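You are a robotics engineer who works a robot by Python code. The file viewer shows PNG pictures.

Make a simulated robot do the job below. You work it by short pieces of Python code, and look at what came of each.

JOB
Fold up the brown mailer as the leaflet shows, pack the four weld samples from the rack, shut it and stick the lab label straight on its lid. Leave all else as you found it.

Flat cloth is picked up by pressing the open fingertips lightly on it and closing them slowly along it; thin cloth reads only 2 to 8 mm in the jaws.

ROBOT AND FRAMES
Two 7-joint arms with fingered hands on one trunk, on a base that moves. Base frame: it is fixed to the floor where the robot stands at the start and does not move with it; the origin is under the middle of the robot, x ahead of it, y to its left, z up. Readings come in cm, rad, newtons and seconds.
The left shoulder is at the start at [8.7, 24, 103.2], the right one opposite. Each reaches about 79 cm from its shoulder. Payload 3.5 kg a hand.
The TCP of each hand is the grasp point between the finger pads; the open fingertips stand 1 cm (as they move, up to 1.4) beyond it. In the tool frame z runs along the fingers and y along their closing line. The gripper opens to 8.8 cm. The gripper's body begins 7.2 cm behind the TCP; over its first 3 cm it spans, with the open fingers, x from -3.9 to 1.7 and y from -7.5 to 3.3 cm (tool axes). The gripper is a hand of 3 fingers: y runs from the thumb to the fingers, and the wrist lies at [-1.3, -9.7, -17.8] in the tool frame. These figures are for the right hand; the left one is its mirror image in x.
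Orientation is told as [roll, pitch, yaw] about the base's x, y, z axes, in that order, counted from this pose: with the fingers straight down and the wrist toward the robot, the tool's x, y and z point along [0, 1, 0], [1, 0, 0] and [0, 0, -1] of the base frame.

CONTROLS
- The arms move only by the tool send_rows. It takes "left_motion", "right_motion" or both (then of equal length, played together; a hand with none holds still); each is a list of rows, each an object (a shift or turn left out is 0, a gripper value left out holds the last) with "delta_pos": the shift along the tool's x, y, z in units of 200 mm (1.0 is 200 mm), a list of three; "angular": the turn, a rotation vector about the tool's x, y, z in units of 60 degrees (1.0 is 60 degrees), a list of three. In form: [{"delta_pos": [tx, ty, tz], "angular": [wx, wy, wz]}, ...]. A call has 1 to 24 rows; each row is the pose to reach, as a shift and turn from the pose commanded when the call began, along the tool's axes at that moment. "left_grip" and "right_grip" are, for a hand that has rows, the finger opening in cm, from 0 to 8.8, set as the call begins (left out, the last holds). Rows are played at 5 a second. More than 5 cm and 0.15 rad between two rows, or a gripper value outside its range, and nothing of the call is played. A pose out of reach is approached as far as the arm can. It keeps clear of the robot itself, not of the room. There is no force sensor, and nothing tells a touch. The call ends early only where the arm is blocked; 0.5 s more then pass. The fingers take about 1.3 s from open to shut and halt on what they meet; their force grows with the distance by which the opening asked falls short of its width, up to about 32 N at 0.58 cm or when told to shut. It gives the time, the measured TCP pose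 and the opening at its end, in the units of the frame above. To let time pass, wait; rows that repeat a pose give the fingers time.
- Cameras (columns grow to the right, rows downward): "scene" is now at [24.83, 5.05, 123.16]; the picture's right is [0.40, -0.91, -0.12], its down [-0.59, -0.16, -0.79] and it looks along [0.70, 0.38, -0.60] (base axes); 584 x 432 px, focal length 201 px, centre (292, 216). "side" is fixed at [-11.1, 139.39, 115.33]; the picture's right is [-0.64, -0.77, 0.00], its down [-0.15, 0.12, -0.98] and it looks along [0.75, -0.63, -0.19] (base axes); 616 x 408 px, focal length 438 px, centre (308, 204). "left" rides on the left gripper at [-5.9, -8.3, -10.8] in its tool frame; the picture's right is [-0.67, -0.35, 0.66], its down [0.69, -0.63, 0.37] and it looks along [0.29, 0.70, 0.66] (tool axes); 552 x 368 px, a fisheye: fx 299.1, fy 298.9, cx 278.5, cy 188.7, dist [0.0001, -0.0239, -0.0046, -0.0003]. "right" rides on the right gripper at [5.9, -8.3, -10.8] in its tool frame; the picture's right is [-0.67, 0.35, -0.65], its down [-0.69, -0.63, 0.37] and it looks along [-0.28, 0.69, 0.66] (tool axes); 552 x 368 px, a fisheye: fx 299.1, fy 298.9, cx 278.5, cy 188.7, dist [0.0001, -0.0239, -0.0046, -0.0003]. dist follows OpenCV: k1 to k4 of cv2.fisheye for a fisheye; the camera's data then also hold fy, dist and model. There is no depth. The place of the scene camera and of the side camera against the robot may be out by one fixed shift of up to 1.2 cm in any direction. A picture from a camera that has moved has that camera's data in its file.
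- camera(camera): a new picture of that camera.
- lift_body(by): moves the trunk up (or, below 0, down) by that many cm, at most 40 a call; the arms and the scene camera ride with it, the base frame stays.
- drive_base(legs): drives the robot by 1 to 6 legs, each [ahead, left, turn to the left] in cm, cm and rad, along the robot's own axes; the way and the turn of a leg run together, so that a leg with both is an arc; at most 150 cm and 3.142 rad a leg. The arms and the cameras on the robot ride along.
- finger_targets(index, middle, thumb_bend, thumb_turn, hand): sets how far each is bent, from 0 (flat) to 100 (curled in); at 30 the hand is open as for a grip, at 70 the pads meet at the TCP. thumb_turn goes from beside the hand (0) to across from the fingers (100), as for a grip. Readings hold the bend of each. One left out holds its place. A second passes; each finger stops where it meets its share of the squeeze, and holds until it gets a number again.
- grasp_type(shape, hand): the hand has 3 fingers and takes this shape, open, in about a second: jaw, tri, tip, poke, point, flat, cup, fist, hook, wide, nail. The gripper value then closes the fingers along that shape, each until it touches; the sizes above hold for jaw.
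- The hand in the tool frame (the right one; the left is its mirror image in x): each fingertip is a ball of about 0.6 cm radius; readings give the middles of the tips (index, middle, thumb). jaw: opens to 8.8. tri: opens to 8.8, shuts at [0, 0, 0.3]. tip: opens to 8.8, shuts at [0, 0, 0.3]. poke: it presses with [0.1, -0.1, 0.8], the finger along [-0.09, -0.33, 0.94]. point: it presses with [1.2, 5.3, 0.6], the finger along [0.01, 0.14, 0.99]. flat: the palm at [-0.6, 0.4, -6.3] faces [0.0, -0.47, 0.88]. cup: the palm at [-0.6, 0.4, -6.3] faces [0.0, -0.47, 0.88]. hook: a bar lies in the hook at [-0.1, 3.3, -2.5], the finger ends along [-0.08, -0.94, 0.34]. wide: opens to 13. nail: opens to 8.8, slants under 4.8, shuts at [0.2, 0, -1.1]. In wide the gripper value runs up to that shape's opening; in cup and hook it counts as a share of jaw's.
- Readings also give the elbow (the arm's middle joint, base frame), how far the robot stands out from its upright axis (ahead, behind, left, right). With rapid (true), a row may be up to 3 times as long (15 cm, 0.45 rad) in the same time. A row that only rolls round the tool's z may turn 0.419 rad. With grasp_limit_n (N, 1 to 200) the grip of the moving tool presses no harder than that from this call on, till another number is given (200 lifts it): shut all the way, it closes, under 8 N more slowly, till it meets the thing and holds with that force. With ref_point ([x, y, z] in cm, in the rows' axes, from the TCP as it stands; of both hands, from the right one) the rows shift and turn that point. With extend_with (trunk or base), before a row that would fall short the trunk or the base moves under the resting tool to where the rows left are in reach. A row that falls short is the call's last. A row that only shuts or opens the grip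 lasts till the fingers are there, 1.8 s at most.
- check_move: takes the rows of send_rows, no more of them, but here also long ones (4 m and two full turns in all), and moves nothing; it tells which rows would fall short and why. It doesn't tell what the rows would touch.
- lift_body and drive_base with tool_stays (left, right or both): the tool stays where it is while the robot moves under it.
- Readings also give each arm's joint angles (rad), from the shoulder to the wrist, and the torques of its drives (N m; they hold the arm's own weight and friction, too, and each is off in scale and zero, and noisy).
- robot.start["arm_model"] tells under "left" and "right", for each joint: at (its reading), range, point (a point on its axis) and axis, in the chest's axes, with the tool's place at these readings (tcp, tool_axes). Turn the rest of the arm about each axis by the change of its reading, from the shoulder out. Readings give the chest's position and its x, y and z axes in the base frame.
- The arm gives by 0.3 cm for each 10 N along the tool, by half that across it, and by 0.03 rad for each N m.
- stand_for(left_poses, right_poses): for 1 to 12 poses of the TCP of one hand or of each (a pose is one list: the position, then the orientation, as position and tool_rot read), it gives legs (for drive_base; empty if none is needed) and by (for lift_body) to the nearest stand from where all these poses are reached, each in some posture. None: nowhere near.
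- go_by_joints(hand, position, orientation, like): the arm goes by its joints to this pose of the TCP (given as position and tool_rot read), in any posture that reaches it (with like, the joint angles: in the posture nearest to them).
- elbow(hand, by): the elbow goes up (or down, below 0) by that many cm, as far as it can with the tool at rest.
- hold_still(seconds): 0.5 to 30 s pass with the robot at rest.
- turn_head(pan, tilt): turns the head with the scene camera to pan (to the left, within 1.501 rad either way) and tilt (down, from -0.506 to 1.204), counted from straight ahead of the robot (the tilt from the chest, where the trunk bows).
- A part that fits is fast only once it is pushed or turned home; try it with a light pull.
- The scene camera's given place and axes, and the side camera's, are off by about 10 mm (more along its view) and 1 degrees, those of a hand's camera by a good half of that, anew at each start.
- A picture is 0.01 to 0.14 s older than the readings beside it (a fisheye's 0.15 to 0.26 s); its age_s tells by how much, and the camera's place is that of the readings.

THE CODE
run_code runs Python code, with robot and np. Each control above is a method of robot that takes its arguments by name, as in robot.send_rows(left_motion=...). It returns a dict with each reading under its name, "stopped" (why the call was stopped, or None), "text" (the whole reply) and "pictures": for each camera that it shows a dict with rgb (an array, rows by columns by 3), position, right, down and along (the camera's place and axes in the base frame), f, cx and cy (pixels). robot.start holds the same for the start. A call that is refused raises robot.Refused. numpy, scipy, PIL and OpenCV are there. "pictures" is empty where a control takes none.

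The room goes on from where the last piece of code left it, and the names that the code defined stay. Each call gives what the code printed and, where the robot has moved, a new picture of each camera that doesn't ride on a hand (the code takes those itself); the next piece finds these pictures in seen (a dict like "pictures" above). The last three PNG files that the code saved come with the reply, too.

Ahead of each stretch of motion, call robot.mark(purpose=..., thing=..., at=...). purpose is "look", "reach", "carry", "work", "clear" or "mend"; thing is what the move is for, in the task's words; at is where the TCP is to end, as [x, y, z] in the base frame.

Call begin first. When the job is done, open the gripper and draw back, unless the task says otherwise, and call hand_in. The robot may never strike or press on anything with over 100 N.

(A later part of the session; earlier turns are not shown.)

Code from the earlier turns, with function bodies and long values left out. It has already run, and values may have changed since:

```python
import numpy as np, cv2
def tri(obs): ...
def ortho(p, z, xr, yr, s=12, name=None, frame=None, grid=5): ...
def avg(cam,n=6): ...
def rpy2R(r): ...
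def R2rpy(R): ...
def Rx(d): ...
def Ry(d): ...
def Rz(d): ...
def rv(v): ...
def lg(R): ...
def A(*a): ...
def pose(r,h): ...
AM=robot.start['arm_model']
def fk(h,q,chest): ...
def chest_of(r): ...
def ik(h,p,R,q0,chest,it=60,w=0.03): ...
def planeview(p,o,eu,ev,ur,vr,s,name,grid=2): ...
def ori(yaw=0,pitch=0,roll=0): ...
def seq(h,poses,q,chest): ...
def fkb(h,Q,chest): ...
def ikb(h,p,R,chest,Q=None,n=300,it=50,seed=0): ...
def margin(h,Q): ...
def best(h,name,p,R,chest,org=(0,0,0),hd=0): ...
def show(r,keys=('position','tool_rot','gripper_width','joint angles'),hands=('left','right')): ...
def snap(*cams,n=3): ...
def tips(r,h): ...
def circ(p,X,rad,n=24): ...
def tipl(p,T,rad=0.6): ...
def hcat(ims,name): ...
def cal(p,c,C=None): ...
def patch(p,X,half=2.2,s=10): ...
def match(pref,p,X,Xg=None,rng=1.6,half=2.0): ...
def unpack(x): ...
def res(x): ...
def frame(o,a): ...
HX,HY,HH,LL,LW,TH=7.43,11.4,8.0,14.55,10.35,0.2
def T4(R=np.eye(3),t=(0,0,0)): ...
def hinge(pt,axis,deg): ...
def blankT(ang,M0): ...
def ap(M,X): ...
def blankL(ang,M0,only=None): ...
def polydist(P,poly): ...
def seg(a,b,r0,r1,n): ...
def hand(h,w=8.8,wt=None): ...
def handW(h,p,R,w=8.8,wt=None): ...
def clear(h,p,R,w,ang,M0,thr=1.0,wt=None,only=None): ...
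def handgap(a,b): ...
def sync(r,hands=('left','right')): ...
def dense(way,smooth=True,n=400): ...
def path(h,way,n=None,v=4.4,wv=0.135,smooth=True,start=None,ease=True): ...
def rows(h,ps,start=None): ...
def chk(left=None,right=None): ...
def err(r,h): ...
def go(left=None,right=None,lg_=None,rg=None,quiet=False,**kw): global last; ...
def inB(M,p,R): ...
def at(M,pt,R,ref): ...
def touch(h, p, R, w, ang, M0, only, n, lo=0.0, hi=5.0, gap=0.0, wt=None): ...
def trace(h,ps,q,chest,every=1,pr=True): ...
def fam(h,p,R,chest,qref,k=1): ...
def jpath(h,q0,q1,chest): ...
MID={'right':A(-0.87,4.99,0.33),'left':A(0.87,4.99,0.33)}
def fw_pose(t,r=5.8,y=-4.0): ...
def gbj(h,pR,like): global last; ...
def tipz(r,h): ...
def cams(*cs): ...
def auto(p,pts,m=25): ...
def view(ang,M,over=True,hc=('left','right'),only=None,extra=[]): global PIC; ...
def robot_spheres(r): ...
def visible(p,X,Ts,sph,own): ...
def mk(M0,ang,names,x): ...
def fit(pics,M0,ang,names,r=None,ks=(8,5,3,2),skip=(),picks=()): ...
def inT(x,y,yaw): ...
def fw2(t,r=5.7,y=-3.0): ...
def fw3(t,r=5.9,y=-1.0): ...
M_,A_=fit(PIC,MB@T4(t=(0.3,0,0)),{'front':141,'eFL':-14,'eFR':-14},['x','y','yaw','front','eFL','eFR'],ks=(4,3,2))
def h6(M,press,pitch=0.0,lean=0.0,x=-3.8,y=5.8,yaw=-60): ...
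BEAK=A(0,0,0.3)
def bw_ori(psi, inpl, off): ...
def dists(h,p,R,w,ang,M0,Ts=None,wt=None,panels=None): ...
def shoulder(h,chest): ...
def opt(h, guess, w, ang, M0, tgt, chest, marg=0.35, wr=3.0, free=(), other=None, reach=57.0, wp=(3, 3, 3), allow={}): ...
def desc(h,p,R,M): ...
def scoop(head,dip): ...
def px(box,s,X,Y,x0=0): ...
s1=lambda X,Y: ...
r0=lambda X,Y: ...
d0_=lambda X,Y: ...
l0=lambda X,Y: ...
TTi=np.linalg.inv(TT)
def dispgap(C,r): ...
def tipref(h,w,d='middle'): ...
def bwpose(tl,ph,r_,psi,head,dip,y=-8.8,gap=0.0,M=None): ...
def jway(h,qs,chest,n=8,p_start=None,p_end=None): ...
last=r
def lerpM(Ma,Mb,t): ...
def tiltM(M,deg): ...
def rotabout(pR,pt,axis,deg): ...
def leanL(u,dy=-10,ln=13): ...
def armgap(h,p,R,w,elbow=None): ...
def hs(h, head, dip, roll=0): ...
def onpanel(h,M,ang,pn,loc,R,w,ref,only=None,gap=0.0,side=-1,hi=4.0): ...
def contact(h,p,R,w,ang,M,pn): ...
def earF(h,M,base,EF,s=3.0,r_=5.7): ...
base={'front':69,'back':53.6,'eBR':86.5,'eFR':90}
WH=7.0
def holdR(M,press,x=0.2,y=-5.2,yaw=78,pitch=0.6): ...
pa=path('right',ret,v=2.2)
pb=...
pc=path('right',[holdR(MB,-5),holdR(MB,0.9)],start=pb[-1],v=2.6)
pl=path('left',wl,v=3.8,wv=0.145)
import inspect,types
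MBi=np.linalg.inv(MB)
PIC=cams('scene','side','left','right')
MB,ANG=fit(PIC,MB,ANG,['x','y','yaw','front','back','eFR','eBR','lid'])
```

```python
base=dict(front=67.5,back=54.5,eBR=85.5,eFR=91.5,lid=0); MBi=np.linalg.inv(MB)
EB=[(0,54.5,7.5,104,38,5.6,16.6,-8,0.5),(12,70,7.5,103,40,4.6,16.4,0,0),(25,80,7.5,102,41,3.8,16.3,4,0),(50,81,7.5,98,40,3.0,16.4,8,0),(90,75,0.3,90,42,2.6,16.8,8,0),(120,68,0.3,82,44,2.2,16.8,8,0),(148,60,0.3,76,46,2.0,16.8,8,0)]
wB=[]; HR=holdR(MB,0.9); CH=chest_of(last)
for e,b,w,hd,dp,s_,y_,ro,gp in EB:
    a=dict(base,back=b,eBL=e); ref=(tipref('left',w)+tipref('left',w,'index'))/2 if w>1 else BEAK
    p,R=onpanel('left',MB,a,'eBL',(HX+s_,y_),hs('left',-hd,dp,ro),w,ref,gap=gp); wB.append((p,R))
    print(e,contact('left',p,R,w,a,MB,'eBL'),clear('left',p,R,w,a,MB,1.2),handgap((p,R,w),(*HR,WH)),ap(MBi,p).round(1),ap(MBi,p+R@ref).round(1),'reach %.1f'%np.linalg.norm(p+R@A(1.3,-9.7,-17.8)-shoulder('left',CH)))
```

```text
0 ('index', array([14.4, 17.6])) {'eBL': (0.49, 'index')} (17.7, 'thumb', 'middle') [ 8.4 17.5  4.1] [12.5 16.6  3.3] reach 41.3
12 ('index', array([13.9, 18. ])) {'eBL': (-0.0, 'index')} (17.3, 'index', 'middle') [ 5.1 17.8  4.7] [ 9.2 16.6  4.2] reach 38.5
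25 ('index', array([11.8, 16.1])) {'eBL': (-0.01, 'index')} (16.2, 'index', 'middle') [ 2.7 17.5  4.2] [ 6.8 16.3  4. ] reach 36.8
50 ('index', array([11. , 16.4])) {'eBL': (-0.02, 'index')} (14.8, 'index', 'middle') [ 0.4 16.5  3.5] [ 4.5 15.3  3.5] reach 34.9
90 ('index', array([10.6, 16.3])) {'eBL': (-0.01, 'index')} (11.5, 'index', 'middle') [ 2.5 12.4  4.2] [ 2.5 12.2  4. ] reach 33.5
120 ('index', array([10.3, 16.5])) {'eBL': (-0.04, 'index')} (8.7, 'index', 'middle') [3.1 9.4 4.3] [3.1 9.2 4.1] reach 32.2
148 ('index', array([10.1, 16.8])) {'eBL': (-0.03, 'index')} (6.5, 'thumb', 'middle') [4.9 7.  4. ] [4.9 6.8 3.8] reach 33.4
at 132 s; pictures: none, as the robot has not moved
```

```python
pre=(wB[0][0]+MB[:3,:3]@A(-0.6,4.2,0.9),wB[0][1])
pl2=path('left',[pl[1],pl[3],pl[6],(pl[9][0]+MB[:3,:3]@A(1.5,-0.7,0.4),pl[9][1]),pre,wB[0]],v=3.6,wv=0.135)
pr2=pb+pc
print(len(pl2),len(pr2))
for i,(p,R) in enumerate(pl2):
    j=min(i,len(pr2)-1)
    print(i,ap(MBi,p).round(1),clear('left',p,R,7.5,base,MB,0.8),clear('right',*pr2[j],WH,base,MB,0.6),handgap((p,R,7.5),(*pr2[j],WH)))
p1=path('left',wB[1:4],v=2.0,start=pl2[-1]); p2=path('left',wB[4:],start=p1[-1],v=1.3)
print(len(p1),len(p2))
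n=len(pl2); c=chk(pl2,pr2+[pr2[-1]]*(n-len(pr2)))
qs=trace('left',pl2+p1+p2,np.array(last['left_joint angles']),CH,every=3)
```

```text
16 12
0 [-3.4  7.6  1.6] {'base': (0.35, 'middle'), 'sL': (0.75, 'thumb'), 'table': (0.55, 'middle')} {'eFR': (-0.6, 'index')} (12.6, 'middle', 'middle')
1 [-2.9  8.5  4.8] {} {} (13.0, 'middle', 'index')
2 [-1.6 10.6  6. ] {} {} (14.1, 'index', 'index')
3 [-0.6 12.6  6.4] {} {} (13.9, 'index', 'index')
4 [ 0.2 14.7  6.4] {} {} (13.4, 'index', 'index')
5 [ 0.9 17.1  6.3] {} {} (14.7, 'index', 'index')
6 [ 1.7 19.3  6.2] {} {} (16.9, 'index', 'middle')
7 [ 2.5 21.   6.1] {} {} (18.5, 'index', 'middle')
8 [ 3.6 22.5  5.9] {} {} (20.1, 'index', 'middle')
9 [ 4.5 23.1  5.7] {} {} (21.2, 'index', 'middle')
10 [ 5.1 23.   5.5] {} {'base': (-0.09, 'middle'), 'table': (0.11, 'middle')} (21.7, 'index', 'middle')
11 [ 5.6 22.8  5.4] {} {'base': (-0.55, 'thumb'), 'table': (-0.6, 'thumb')} (22.0, 'index', 'middle')
12 [ 6.2 22.6  5.4] {} {'base': (-0.55, 'thumb'), 'table': (-0.6, 'thumb')} (22.2, 'index', 'middle')
13 [ 7.2 22.   5.2] {} {'base': (-0.55, 'thumb'), 'table': (-0.6, 'thumb')} (22.3, 'index', 'middle')
14 [ 8.2 19.2  4.5] {'eBL': (0.7, 'index')} {'base': (-0.55, 'thumb'), 'table': (-0.6, 'thumb')} (19.4, 'thumb', 'middle')
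15 [ 8.4 17.5  4.1] {'eBL': (0.49, 'index')} {'base': (-0.55, 'thumb'), 'table': (-0.6, 'thumb')} (17.7, 'thumb', 'middle')
6 10
every row is in reach
left fingertips at the last pose, as now bent (base frame): [[60.8, 70.9, 84.1], [61.4, 72.0, 82.9], [51.7, 70.1, 84.9]]
right fingertips at the last pose, as now bent (base frame): [[54.9, 47.4, 80.0], [56.3, 47.7, 80.0], [55.5, 46.0, 80.1]]
    0 e 0.0 0.00 [ 0.81  0.91 -1.03  2.2   1.22 -1.18  0.48] m 0.31 elb [-11.  47.  20.] wr [-2. 20. 20.]
    3 e 0.0 0.00 [ 0.61  1.17 -0.79  2.26  1.31 -0.78  0.29] m 0.26 elb [-17.  53.  23.] wr [-1. 29. 22.]
    6 e 0.0 0.00 [ 0.35  1.35 -0.67  2.14  1.74 -0.31 -0.19] m 0.37 elb [-23.  56.  26.] wr [-2. 38. 18.]
    9 e 0.0 0.00 [ 0.21  1.25 -0.44  1.97  2.   -0.49 -0.07] m 0.54 elb [-25.  56.  23.] wr [-0. 42. 17.]
    12 e 0.0 0.00 [ 0.3   1.21 -0.49  1.9   1.91 -0.58  0.44] m 0.61 elb [-23.  55.  23.] wr [ 2. 42. 16.]
    15 e 0.0 0.00 [ 0.47  1.09 -0.63  1.85  1.67 -0.61  0.82] m 0.66 elb [-19.  53.  20.] wr [ 5. 37. 15.]
    18 e 0.0 0.00 [ 0.31  1.12 -0.55  1.99  1.64 -0.54  0.65] m 0.52 elb [-23.  54.  20.] wr [ 0. 37. 15.]
    21 e 0.0 0.00 [ 0.15  1.09 -0.52  2.11  1.38 -0.41  0.68] m 0.41 elb [-26.  54.  19.] wr [-4. 36. 13.]
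    24 e 0.0 0.00 [ 0.15  0.91 -0.45  2.14  1.07 -0.61  1.02] m 0.37 elb [-26.  51.  15.] wr [-4. 33. 14.]
    27 e 0.0 0.00 [ 0.13  0.64 -0.4   2.2   0.77 -0.92  1.29] m 0.31 elb [-27.  45.   9.] wr [-5. 27. 15.]
    30 e 0.0 0.00 [ 0.16  0.39 -0.42  2.18  0.54 -1.14  1.42] m 0.33 elb [-26.  38.   6.] wr [-4. 22. 15.]
    31 e 0.0 0.00 [ 0.17  0.36 -0.42  2.17  0.51 -1.16  1.44] m 0.34 elb [-26.  37.   5.] wr [-4. 22. 15.]
at 134 s; pictures: scene, side
```

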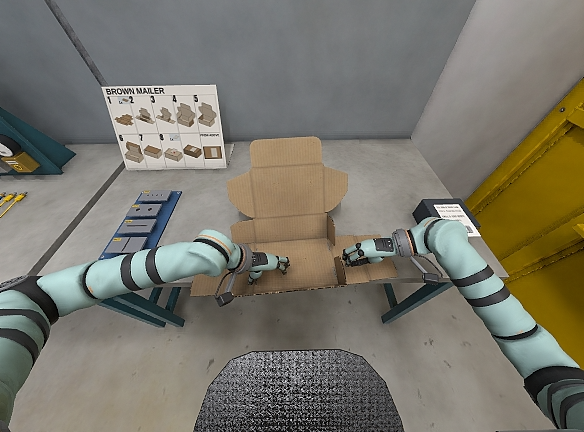

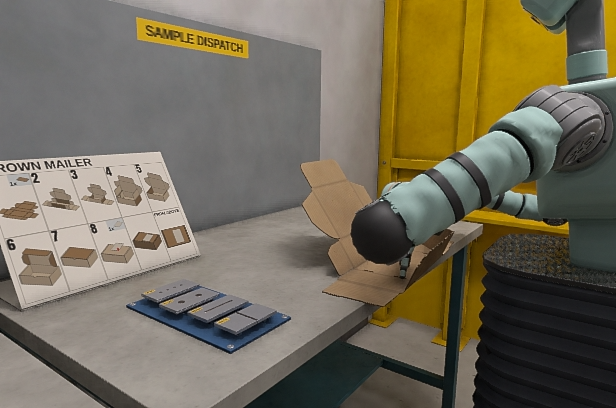

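```python
pr2=list(pb+pc)
for i,d in enumerate([(0,-1.3,1.0),(0,-1.6,0.9),(0,-0.8,0.3)]): pr2[i]=(pr2[i][0]+MB[:3,:3]@A(*d),pr2[i][1])
print([clear('right',*pr2[j],WH,base,MB,0.6) for j in range(4)])
robot.mark(purpose='reach',thing='back left ear of the brown mailer (right hand holds the base down)',at=[float(x) for x in pl2[-1][0]])
r=go(pl2,pr2,lg_=7.5,rg=WH)
print(ap(MBi,tips(r,'right')),r['right_bend'],r['right_joint torques'])
PIC=cams('scene','side','left','right')
MB,ANG=fit(PIC,MB,dict(base),['x','y','yaw','front','back','eFR','eBR','lid','eBL','eFL'])
view(ANG,MB)
```

```text
[{'eFR': (0.07, 'index')}, {}, {}, {}]
left t 138.6 err [0.24 0.1  0.03] [ 0.06 -0.1  -0.38] w 7.35 q [0.883, 1.306, -1.244, 1.878, 1.902, -0.185, 0.606] tips [[-0.48, 4.31, 0.27], [0.93, 4.32, 0.29], [0.04, -4.41, 0.17]]
right t 138.6 err [-0.16  0.08  0.94] [ 1.5  -0.37 -0.09] w 7.16 q [0.632, 0.593, -0.651, 1.939, 1.524, -1.51, -0.023] tips [[0.57, 4.14, 0.29], [-0.97, 3.91, 0.4], [0.04, -4.11, 0.36]]
[[ 0.34 -0.93  0.86]
 [ 1.8  -1.48  0.76]
 [-0.87 -9.11  0.67]] [38.0, 39.0, 37.0, 98.0] [0.74, 3.53, -3.56, -3.06, -0.76, -2.03, -0.19]
in T [4.98 3.68 0.1 ] rpy [0.   0.   4.07] {'front': 67.6, 'back': 56.9, 'eBR': 79.4, 'eFR': 90.4, 'lid': -3.5, 'eBL': -0.1, 'eFL': -1.2} med 0.45
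at 139 s; pictures: scene, side, a.png, b.png, c.png
```

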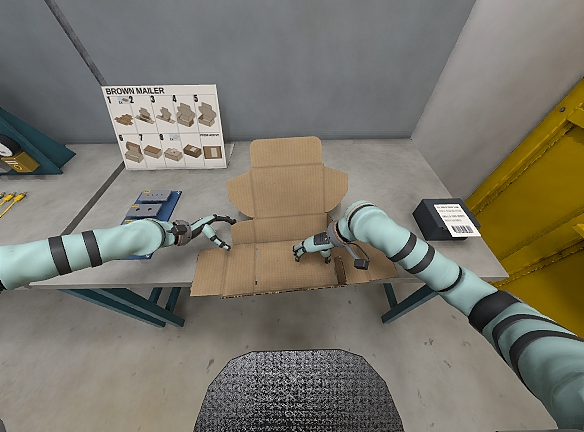

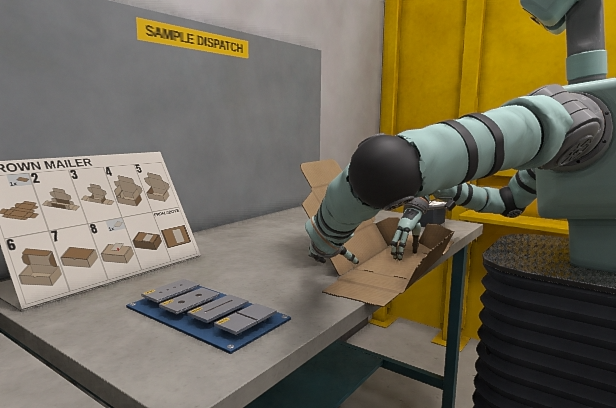

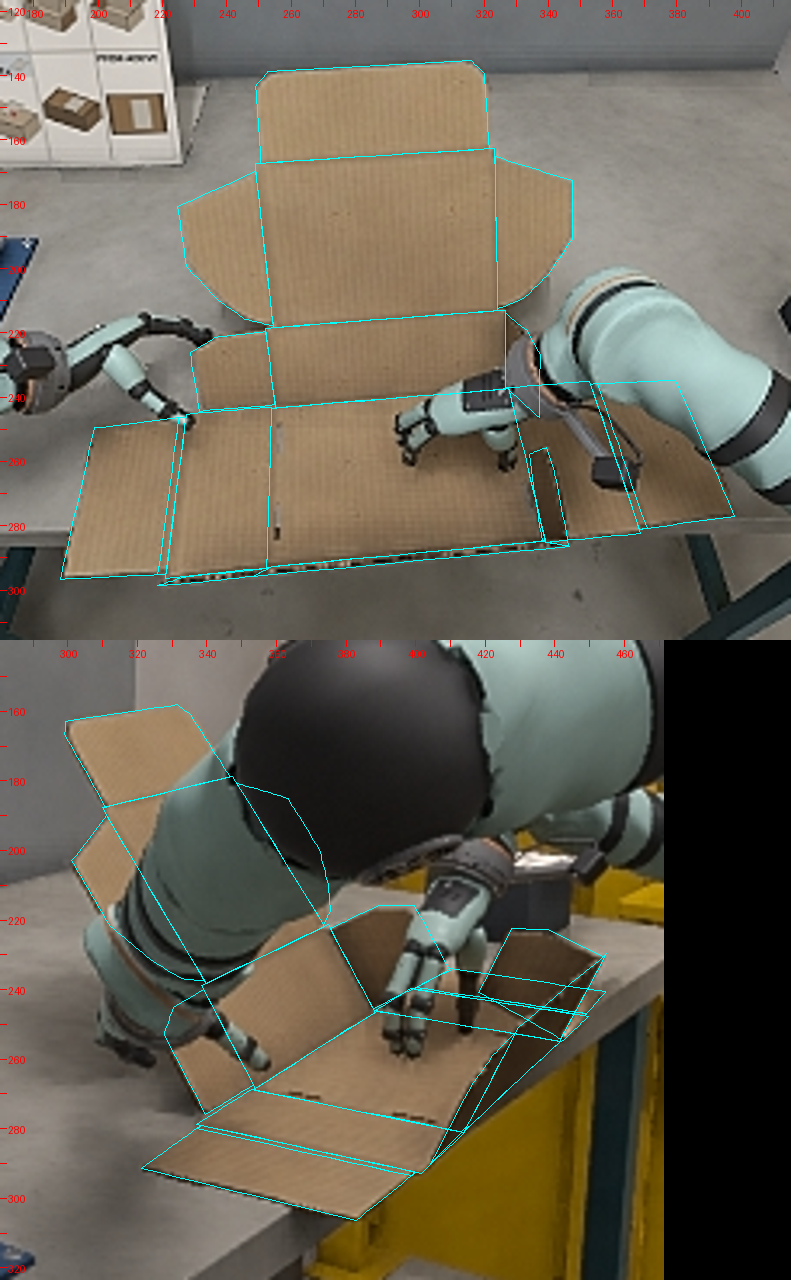

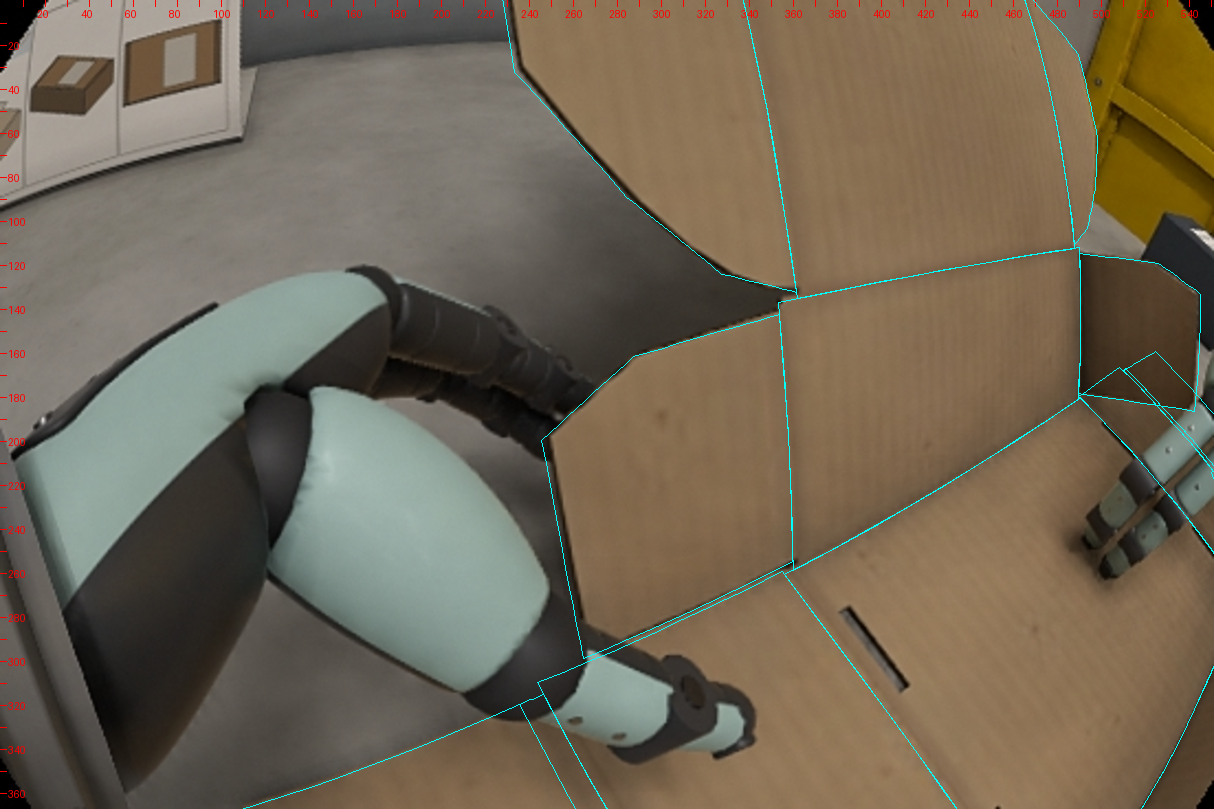

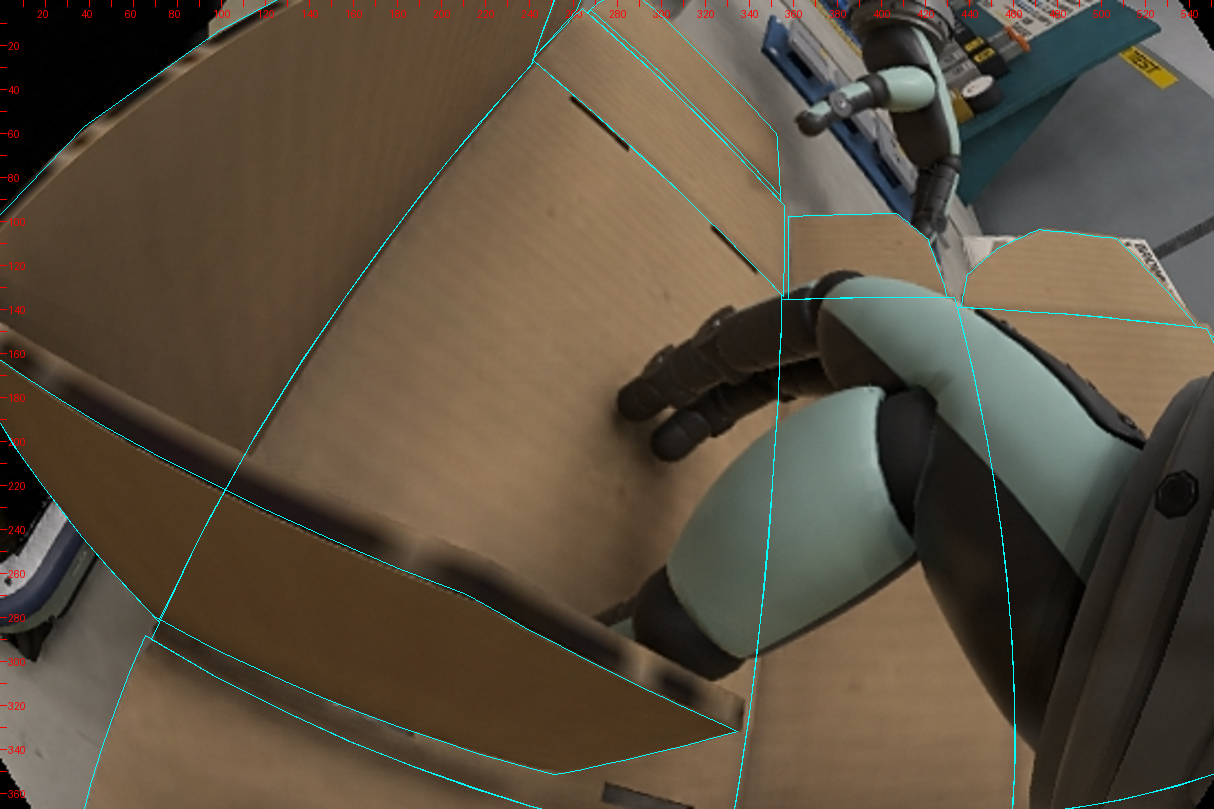

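```python
c=chk(left=p1+p2)
if 'every row is in reach' in c['text']:
    robot.mark(purpose='work',thing='back left ear of the brown mailer',at=[float(x) for x in p2[-1][0]])
    r=go(left=p1)
    PIC=cams('scene','side','left','right')
    MB,ANG=fit(PIC,MB,dict(base,back=72,eBL=55),['x','y','yaw','front','back','lid','eBL'],ks=(10,8,5,3,2))
    view(ANG,MB)
```

```text
every row is in reach
left fingertips at the last pose, as now bent (base frame): [[60.6, 61.2, 84.8], [60.2, 62.2, 83.8], [52.6, 57.8, 83.6]]
left t 140.3 err [0.13 0.06 0.14] [0.21 0.06 0.09] w 7.46 q [0.939, 1.414, -1.564, 2.147, 1.89, 0.302, 0.108] tips [[-0.54, 4.36, 0.39], [0.93, 4.32, 0.29], [0.04, -4.41, 0.17]]
in T [5.1  3.48 0.1 ] rpy [0.   0.   4.24] {'front': 66.8, 'back': 92.6, 'eBR': 85.5, 'eFR': 91.5, 'lid': -35.9, 'eBL': 40.8} med 0.6
at 140 s; pictures: scene, side, a.png, b.png, c.png
```

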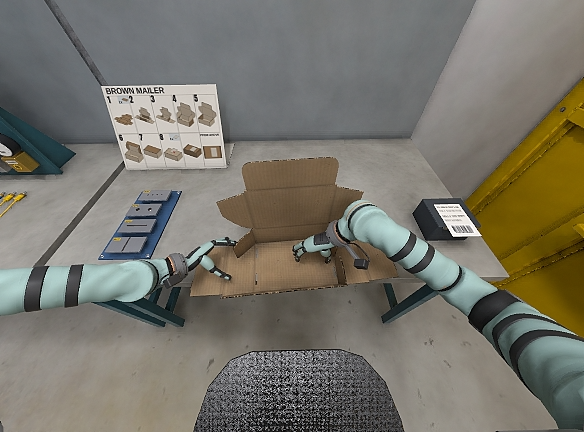

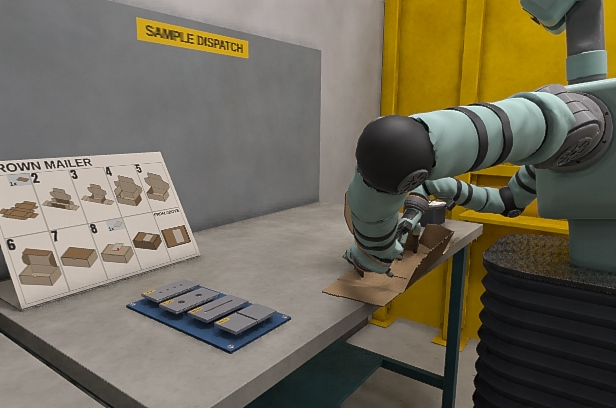

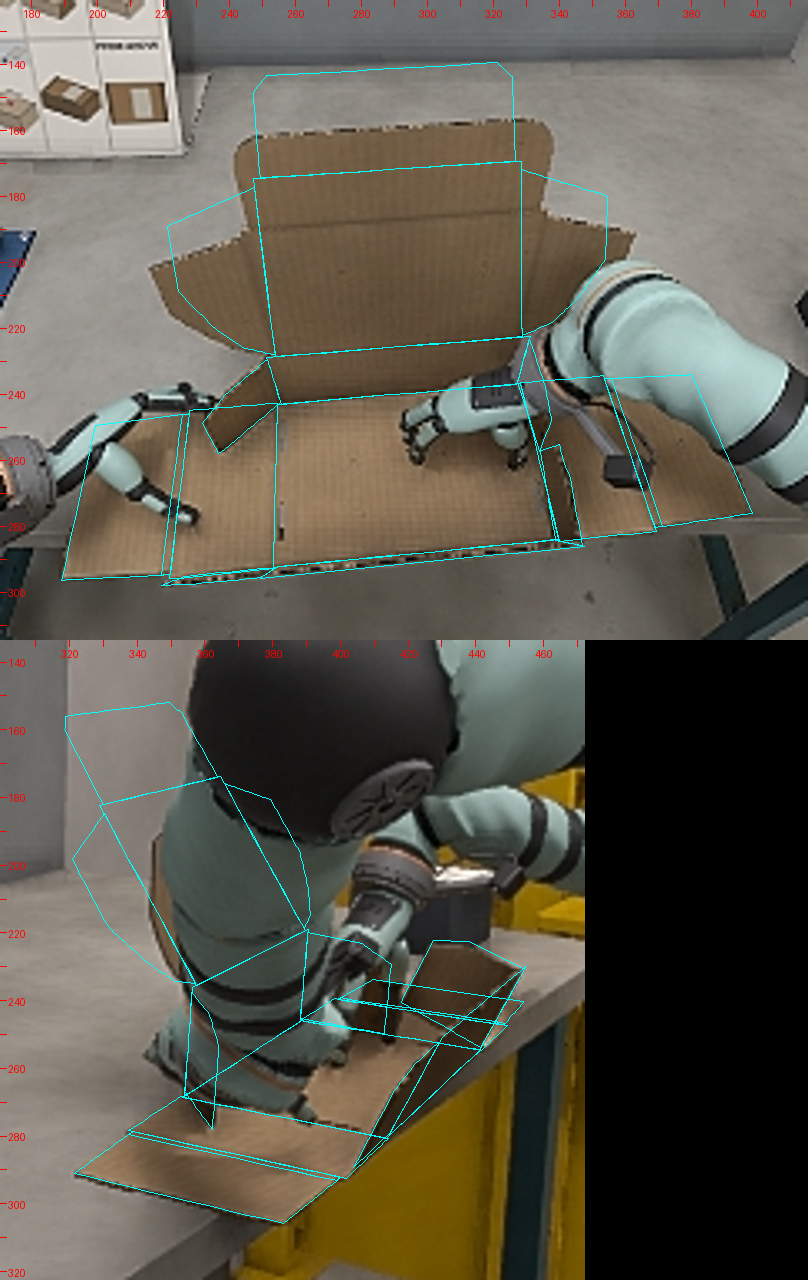

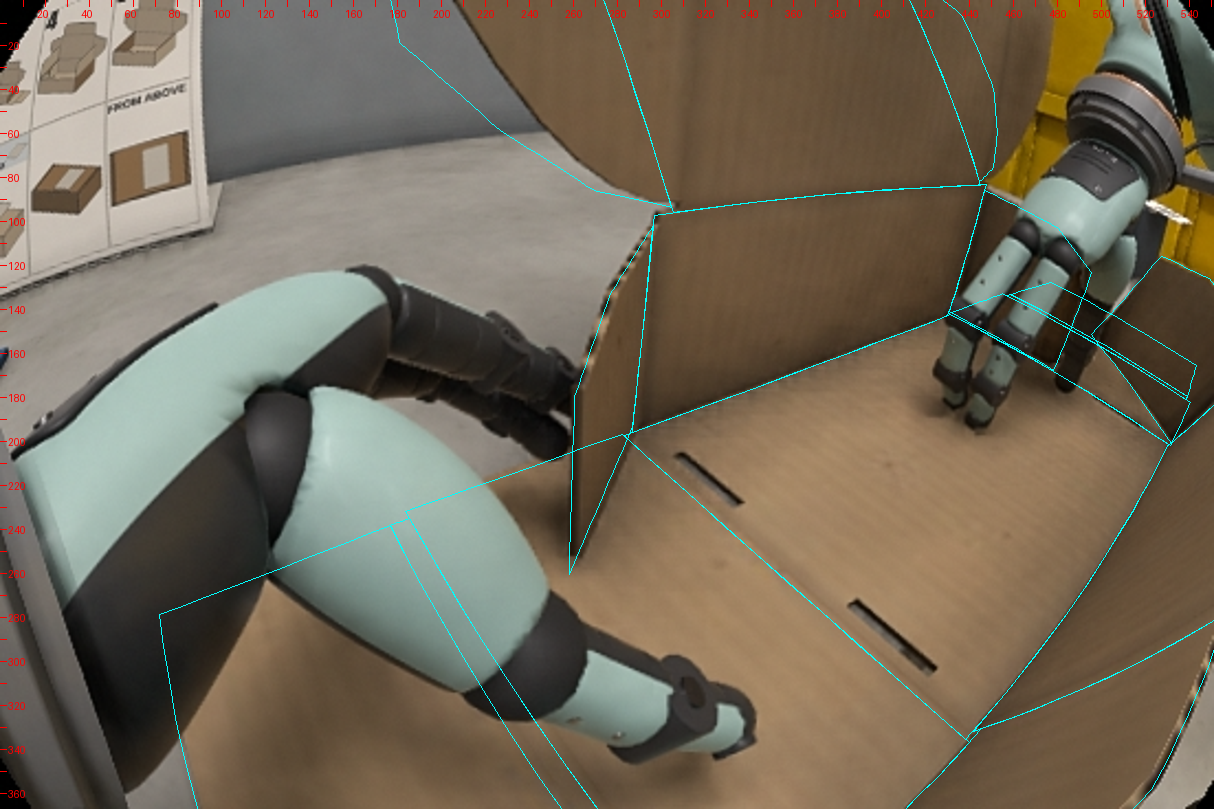

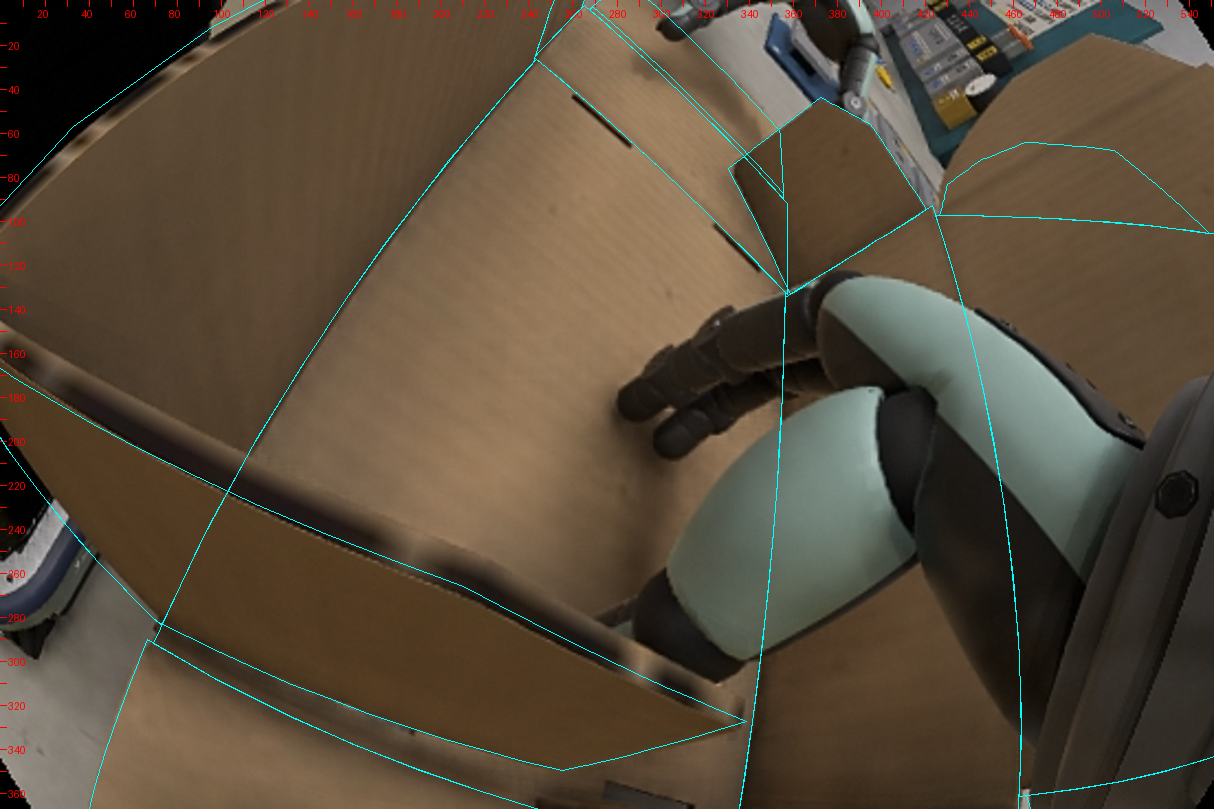

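```python
print(np.array(AM['left']['range']).round(2).tolist()); print(ap(TTi,last['left_elbow']))
CH=chest_of(last)
qs=trace('left',p2,np.array(last['left_joint angles']),CH,every=1)
MB,ANG=fit(PIC,MB,dict(base,back=92,eBL=41,lid=0),['x','y','yaw','front','back','lid','eBL','flap'],ks=(4,3,2))
```

```text
[[-1.15, 2.97], [-0.4, 2.57], [-2.57, 2.57], [0.03, 2.51], [-2.86, 2.86], [-2.86, 2.86], [-3.0, 3.0]]
[-15.78  55.25  31.18]
    0 e 0.0 0.00 [ 0.97  1.39 -1.59  2.14  1.95  0.33  0.05] m 0.37 elb [-15.  55.  31.] wr [-4. 35. 13.]
    1 e 0.0 0.00 [ 1.06  1.36 -1.68  2.16  2.09  0.41 -0.09] m 0.36 elb [-14.  54.  32.] wr [-4. 34. 14.]
    2 e 0.0 0.00 [ 1.14  1.33 -1.76  2.17  2.2   0.5  -0.19] m 0.34 elb [-12.  53.  32.] wr [-4. 33. 14.]
    3 e 0.0 0.00 [ 1.21  1.28 -1.83  2.19  2.28  0.6  -0.28] m 0.33 elb [-11.  52.  33.] wr [-4. 31. 14.]
    4 e 0.0 0.00 [ 1.27  1.23 -1.87  2.21  2.36  0.72 -0.37] m 0.31 elb [-9. 51. 33.] wr [-4. 29. 14.]
    5 e 0.0 0.00 [ 1.3   1.18 -1.89  2.23  2.42  0.86 -0.46] m 0.28 elb [-8. 50. 32.] wr [-5. 27. 15.]
    6 e 0.0 0.00 [ 1.31  1.12 -1.89  2.25  2.48  0.99 -0.54] m 0.27 elb [-7. 49. 32.] wr [-5. 25. 15.]
    7 e 0.0 0.00 [ 1.32  1.07 -1.87  2.24  2.53  1.08 -0.6 ] m 0.28 elb [-6. 47. 31.] wr [-5. 24. 15.]
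    8 e 0.0 0.00 [ 1.33  1.02 -1.85  2.22  2.58  1.15 -0.64] m 0.29 elb [-5. 46. 31.] wr [-4. 22. 15.]
    9 e 0.0 0.00 [ 1.32  1.   -1.83  2.2   2.6   1.17 -0.67] m 0.26 elb [-4. 46. 30.] wr [-4. 22. 15.]
in T [5.09 3.49 0.1 ] rpy [0.   0.   4.18] {'front': 66.8, 'back': 92.7, 'eBR': 85.5, 'eFR': 91.5, 'lid': -2.6, 'eBL': 40.9, 'flap': 0.4} med 0.56
at 140 s; pictures: none, as the robot has not moved
```

```python
r=go(left=p2,lg_=0.3)
PIC=cams('scene','side','left','right')
MB,ANG=fit(PIC,MB,dict(base,back=70,eBL=150,lid=0),['x','y','yaw','front','back','eBL'],ks=(10,8,5,3,2))
view(ANG,MB)
```

```text
left t 142.8 err [0.07 0.5  0.1 ] [-0.43 -0.29  0.52] w 5.57 q [1.325, 1.011, -1.833, 2.22, 2.587, 1.185, -0.66] tips [[-0.22, 5.05, 0.18], [0.87, 4.23, 0.26], [0.04, -2.16, 0.32]]
in T [5.06 3.19 0.1 ] rpy [0.   0.   0.39] {'front': 67.5, 'back': 75.1, 'eBR': 85.5, 'eFR': 91.5, 'lid': 0.0, 'eBL': 175.7} med 0.61
at 145 s; pictures: scene, side, a.png, b.png, c.png
```

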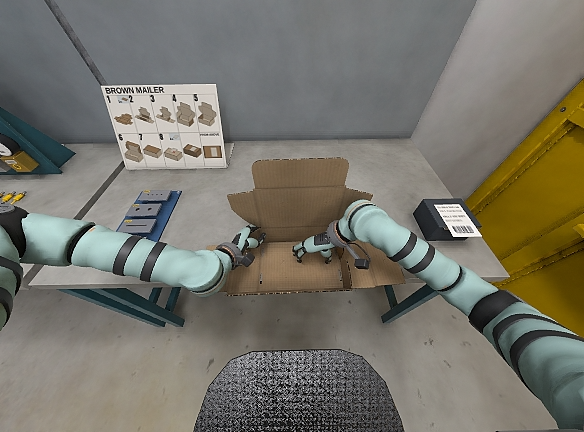

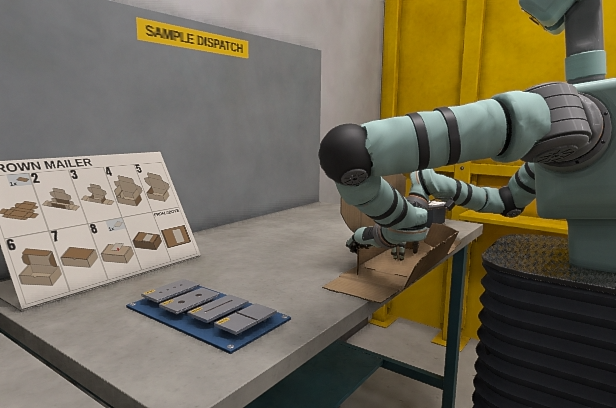

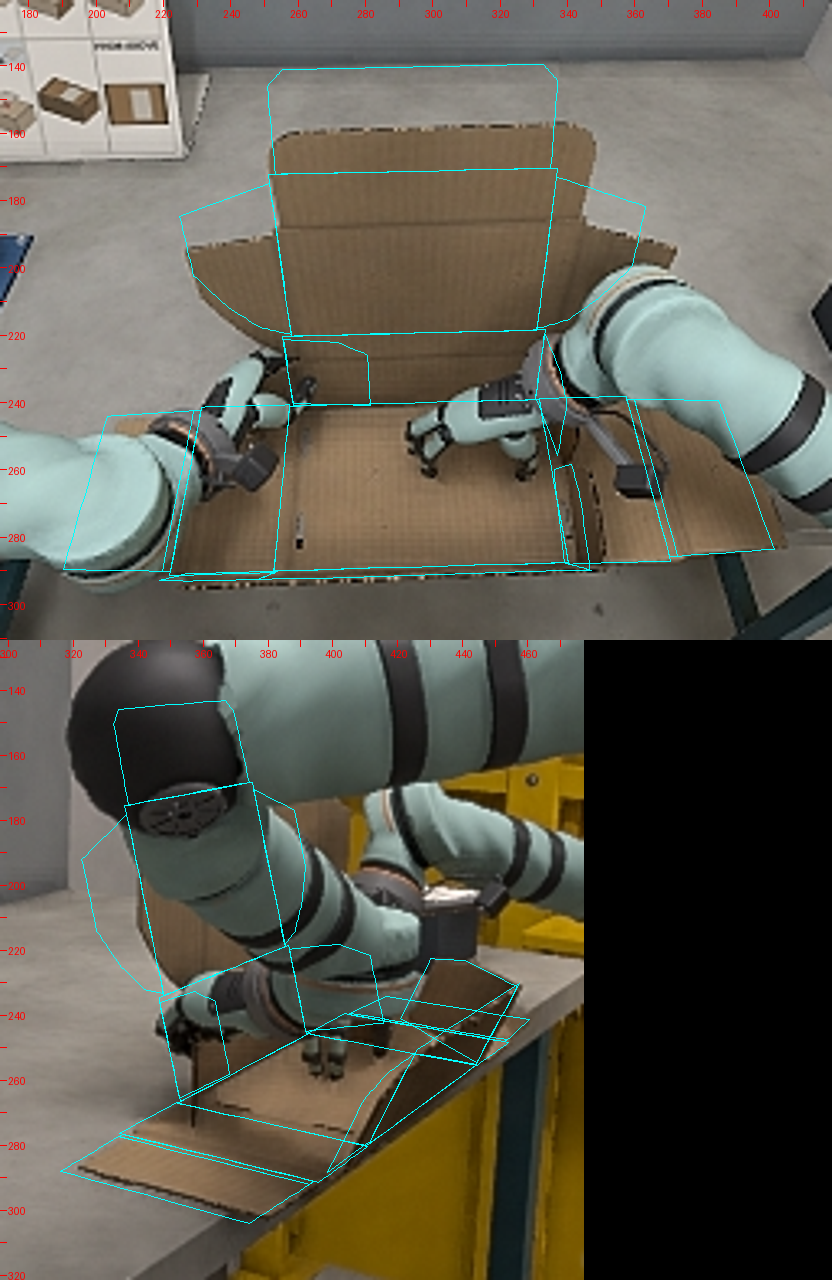

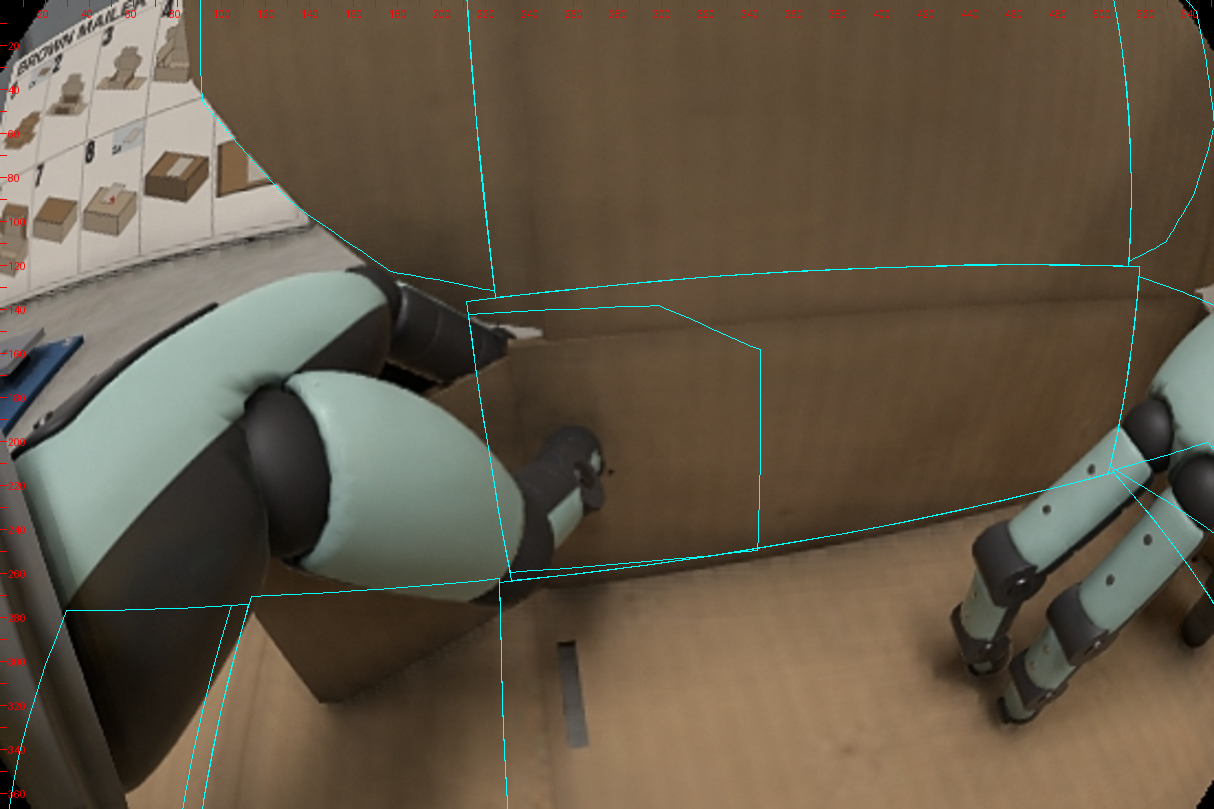

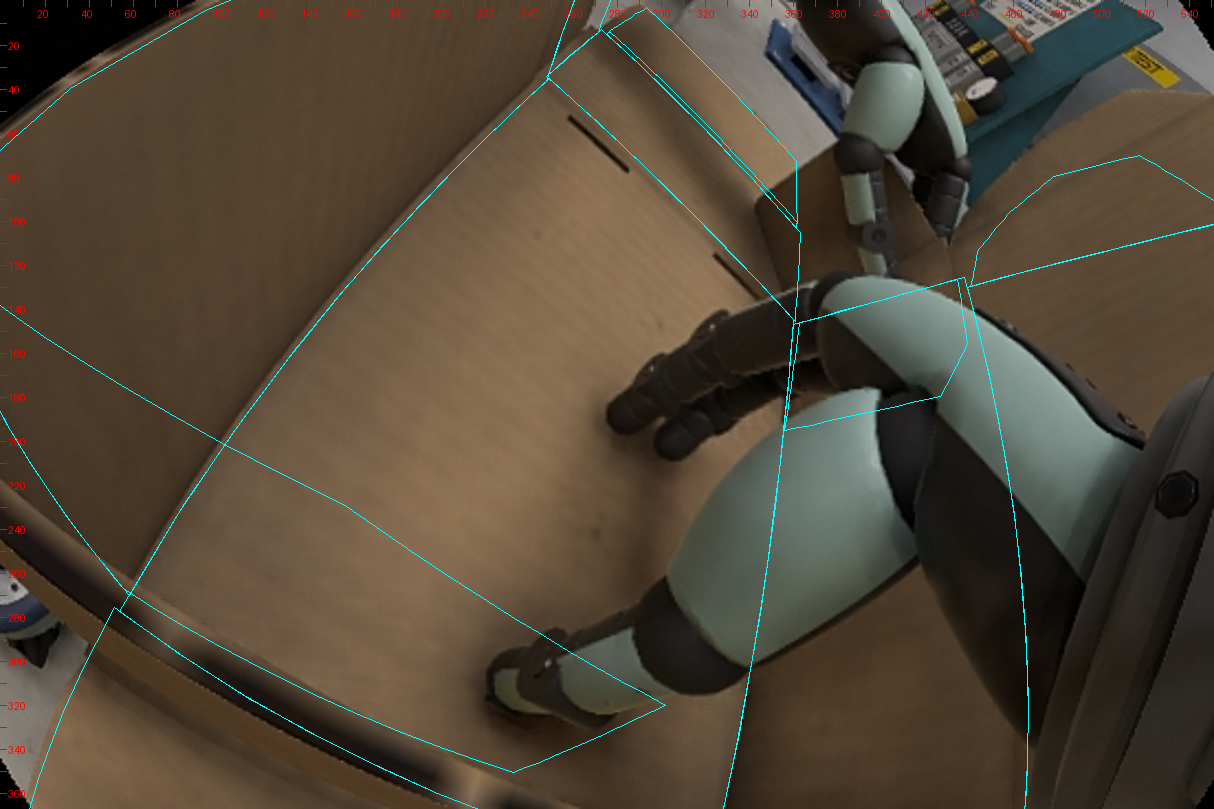

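```python
M0=inT(4.8,2.4,0.4)
MB,ANG=fit(PIC,M0,dict(base,back=92,eBL=35,lid=0,front=66),['x','y','yaw','front','back','eBL','lid','eFR','eFL','sL','iL'],ks=(8,5,3,2))
MBi=np.linalg.inv(MB)
print(ap(MBi,tips(last,'left')),last['left_bend'],last['left_joint torques']); print(ap(MBi,tips(last,'right')),last['right_bend'],err(last,'right'))
view(ANG,MB)
```

```text
in T [4.73 2.25 0.1 ] rpy [0.   0.   0.97] {'front': 67.1, 'back': 85.8, 'eBR': 85.5, 'eFR': 90.3, 'lid': 5.6, 'eBL': 31.9, 'eFL': -1.2, 'sL': -1.1, 'iL': 3.2} med 0.72
[[ 9.82  9.86  4.6 ]
 [ 8.95 10.42  3.7 ]
 [ 2.81  8.46  3.61]] [31.0, 37.0, 50.0, 100.0] [8.9, -1.54, 3.57, 6.5, -0.88, -2.45, -0.28]
[[ 0.64  0.11  0.62]
 [ 2.09 -0.29  0.69]
 [-0.12 -7.46  0.64]] [42.0, 45.0, 36.0, 99.0] (array([-0.17,  0.29,  0.88]), array([ 0.68, -0.17, -0.26]))
at 145 s; pictures: a.png, b.png, c.png
```

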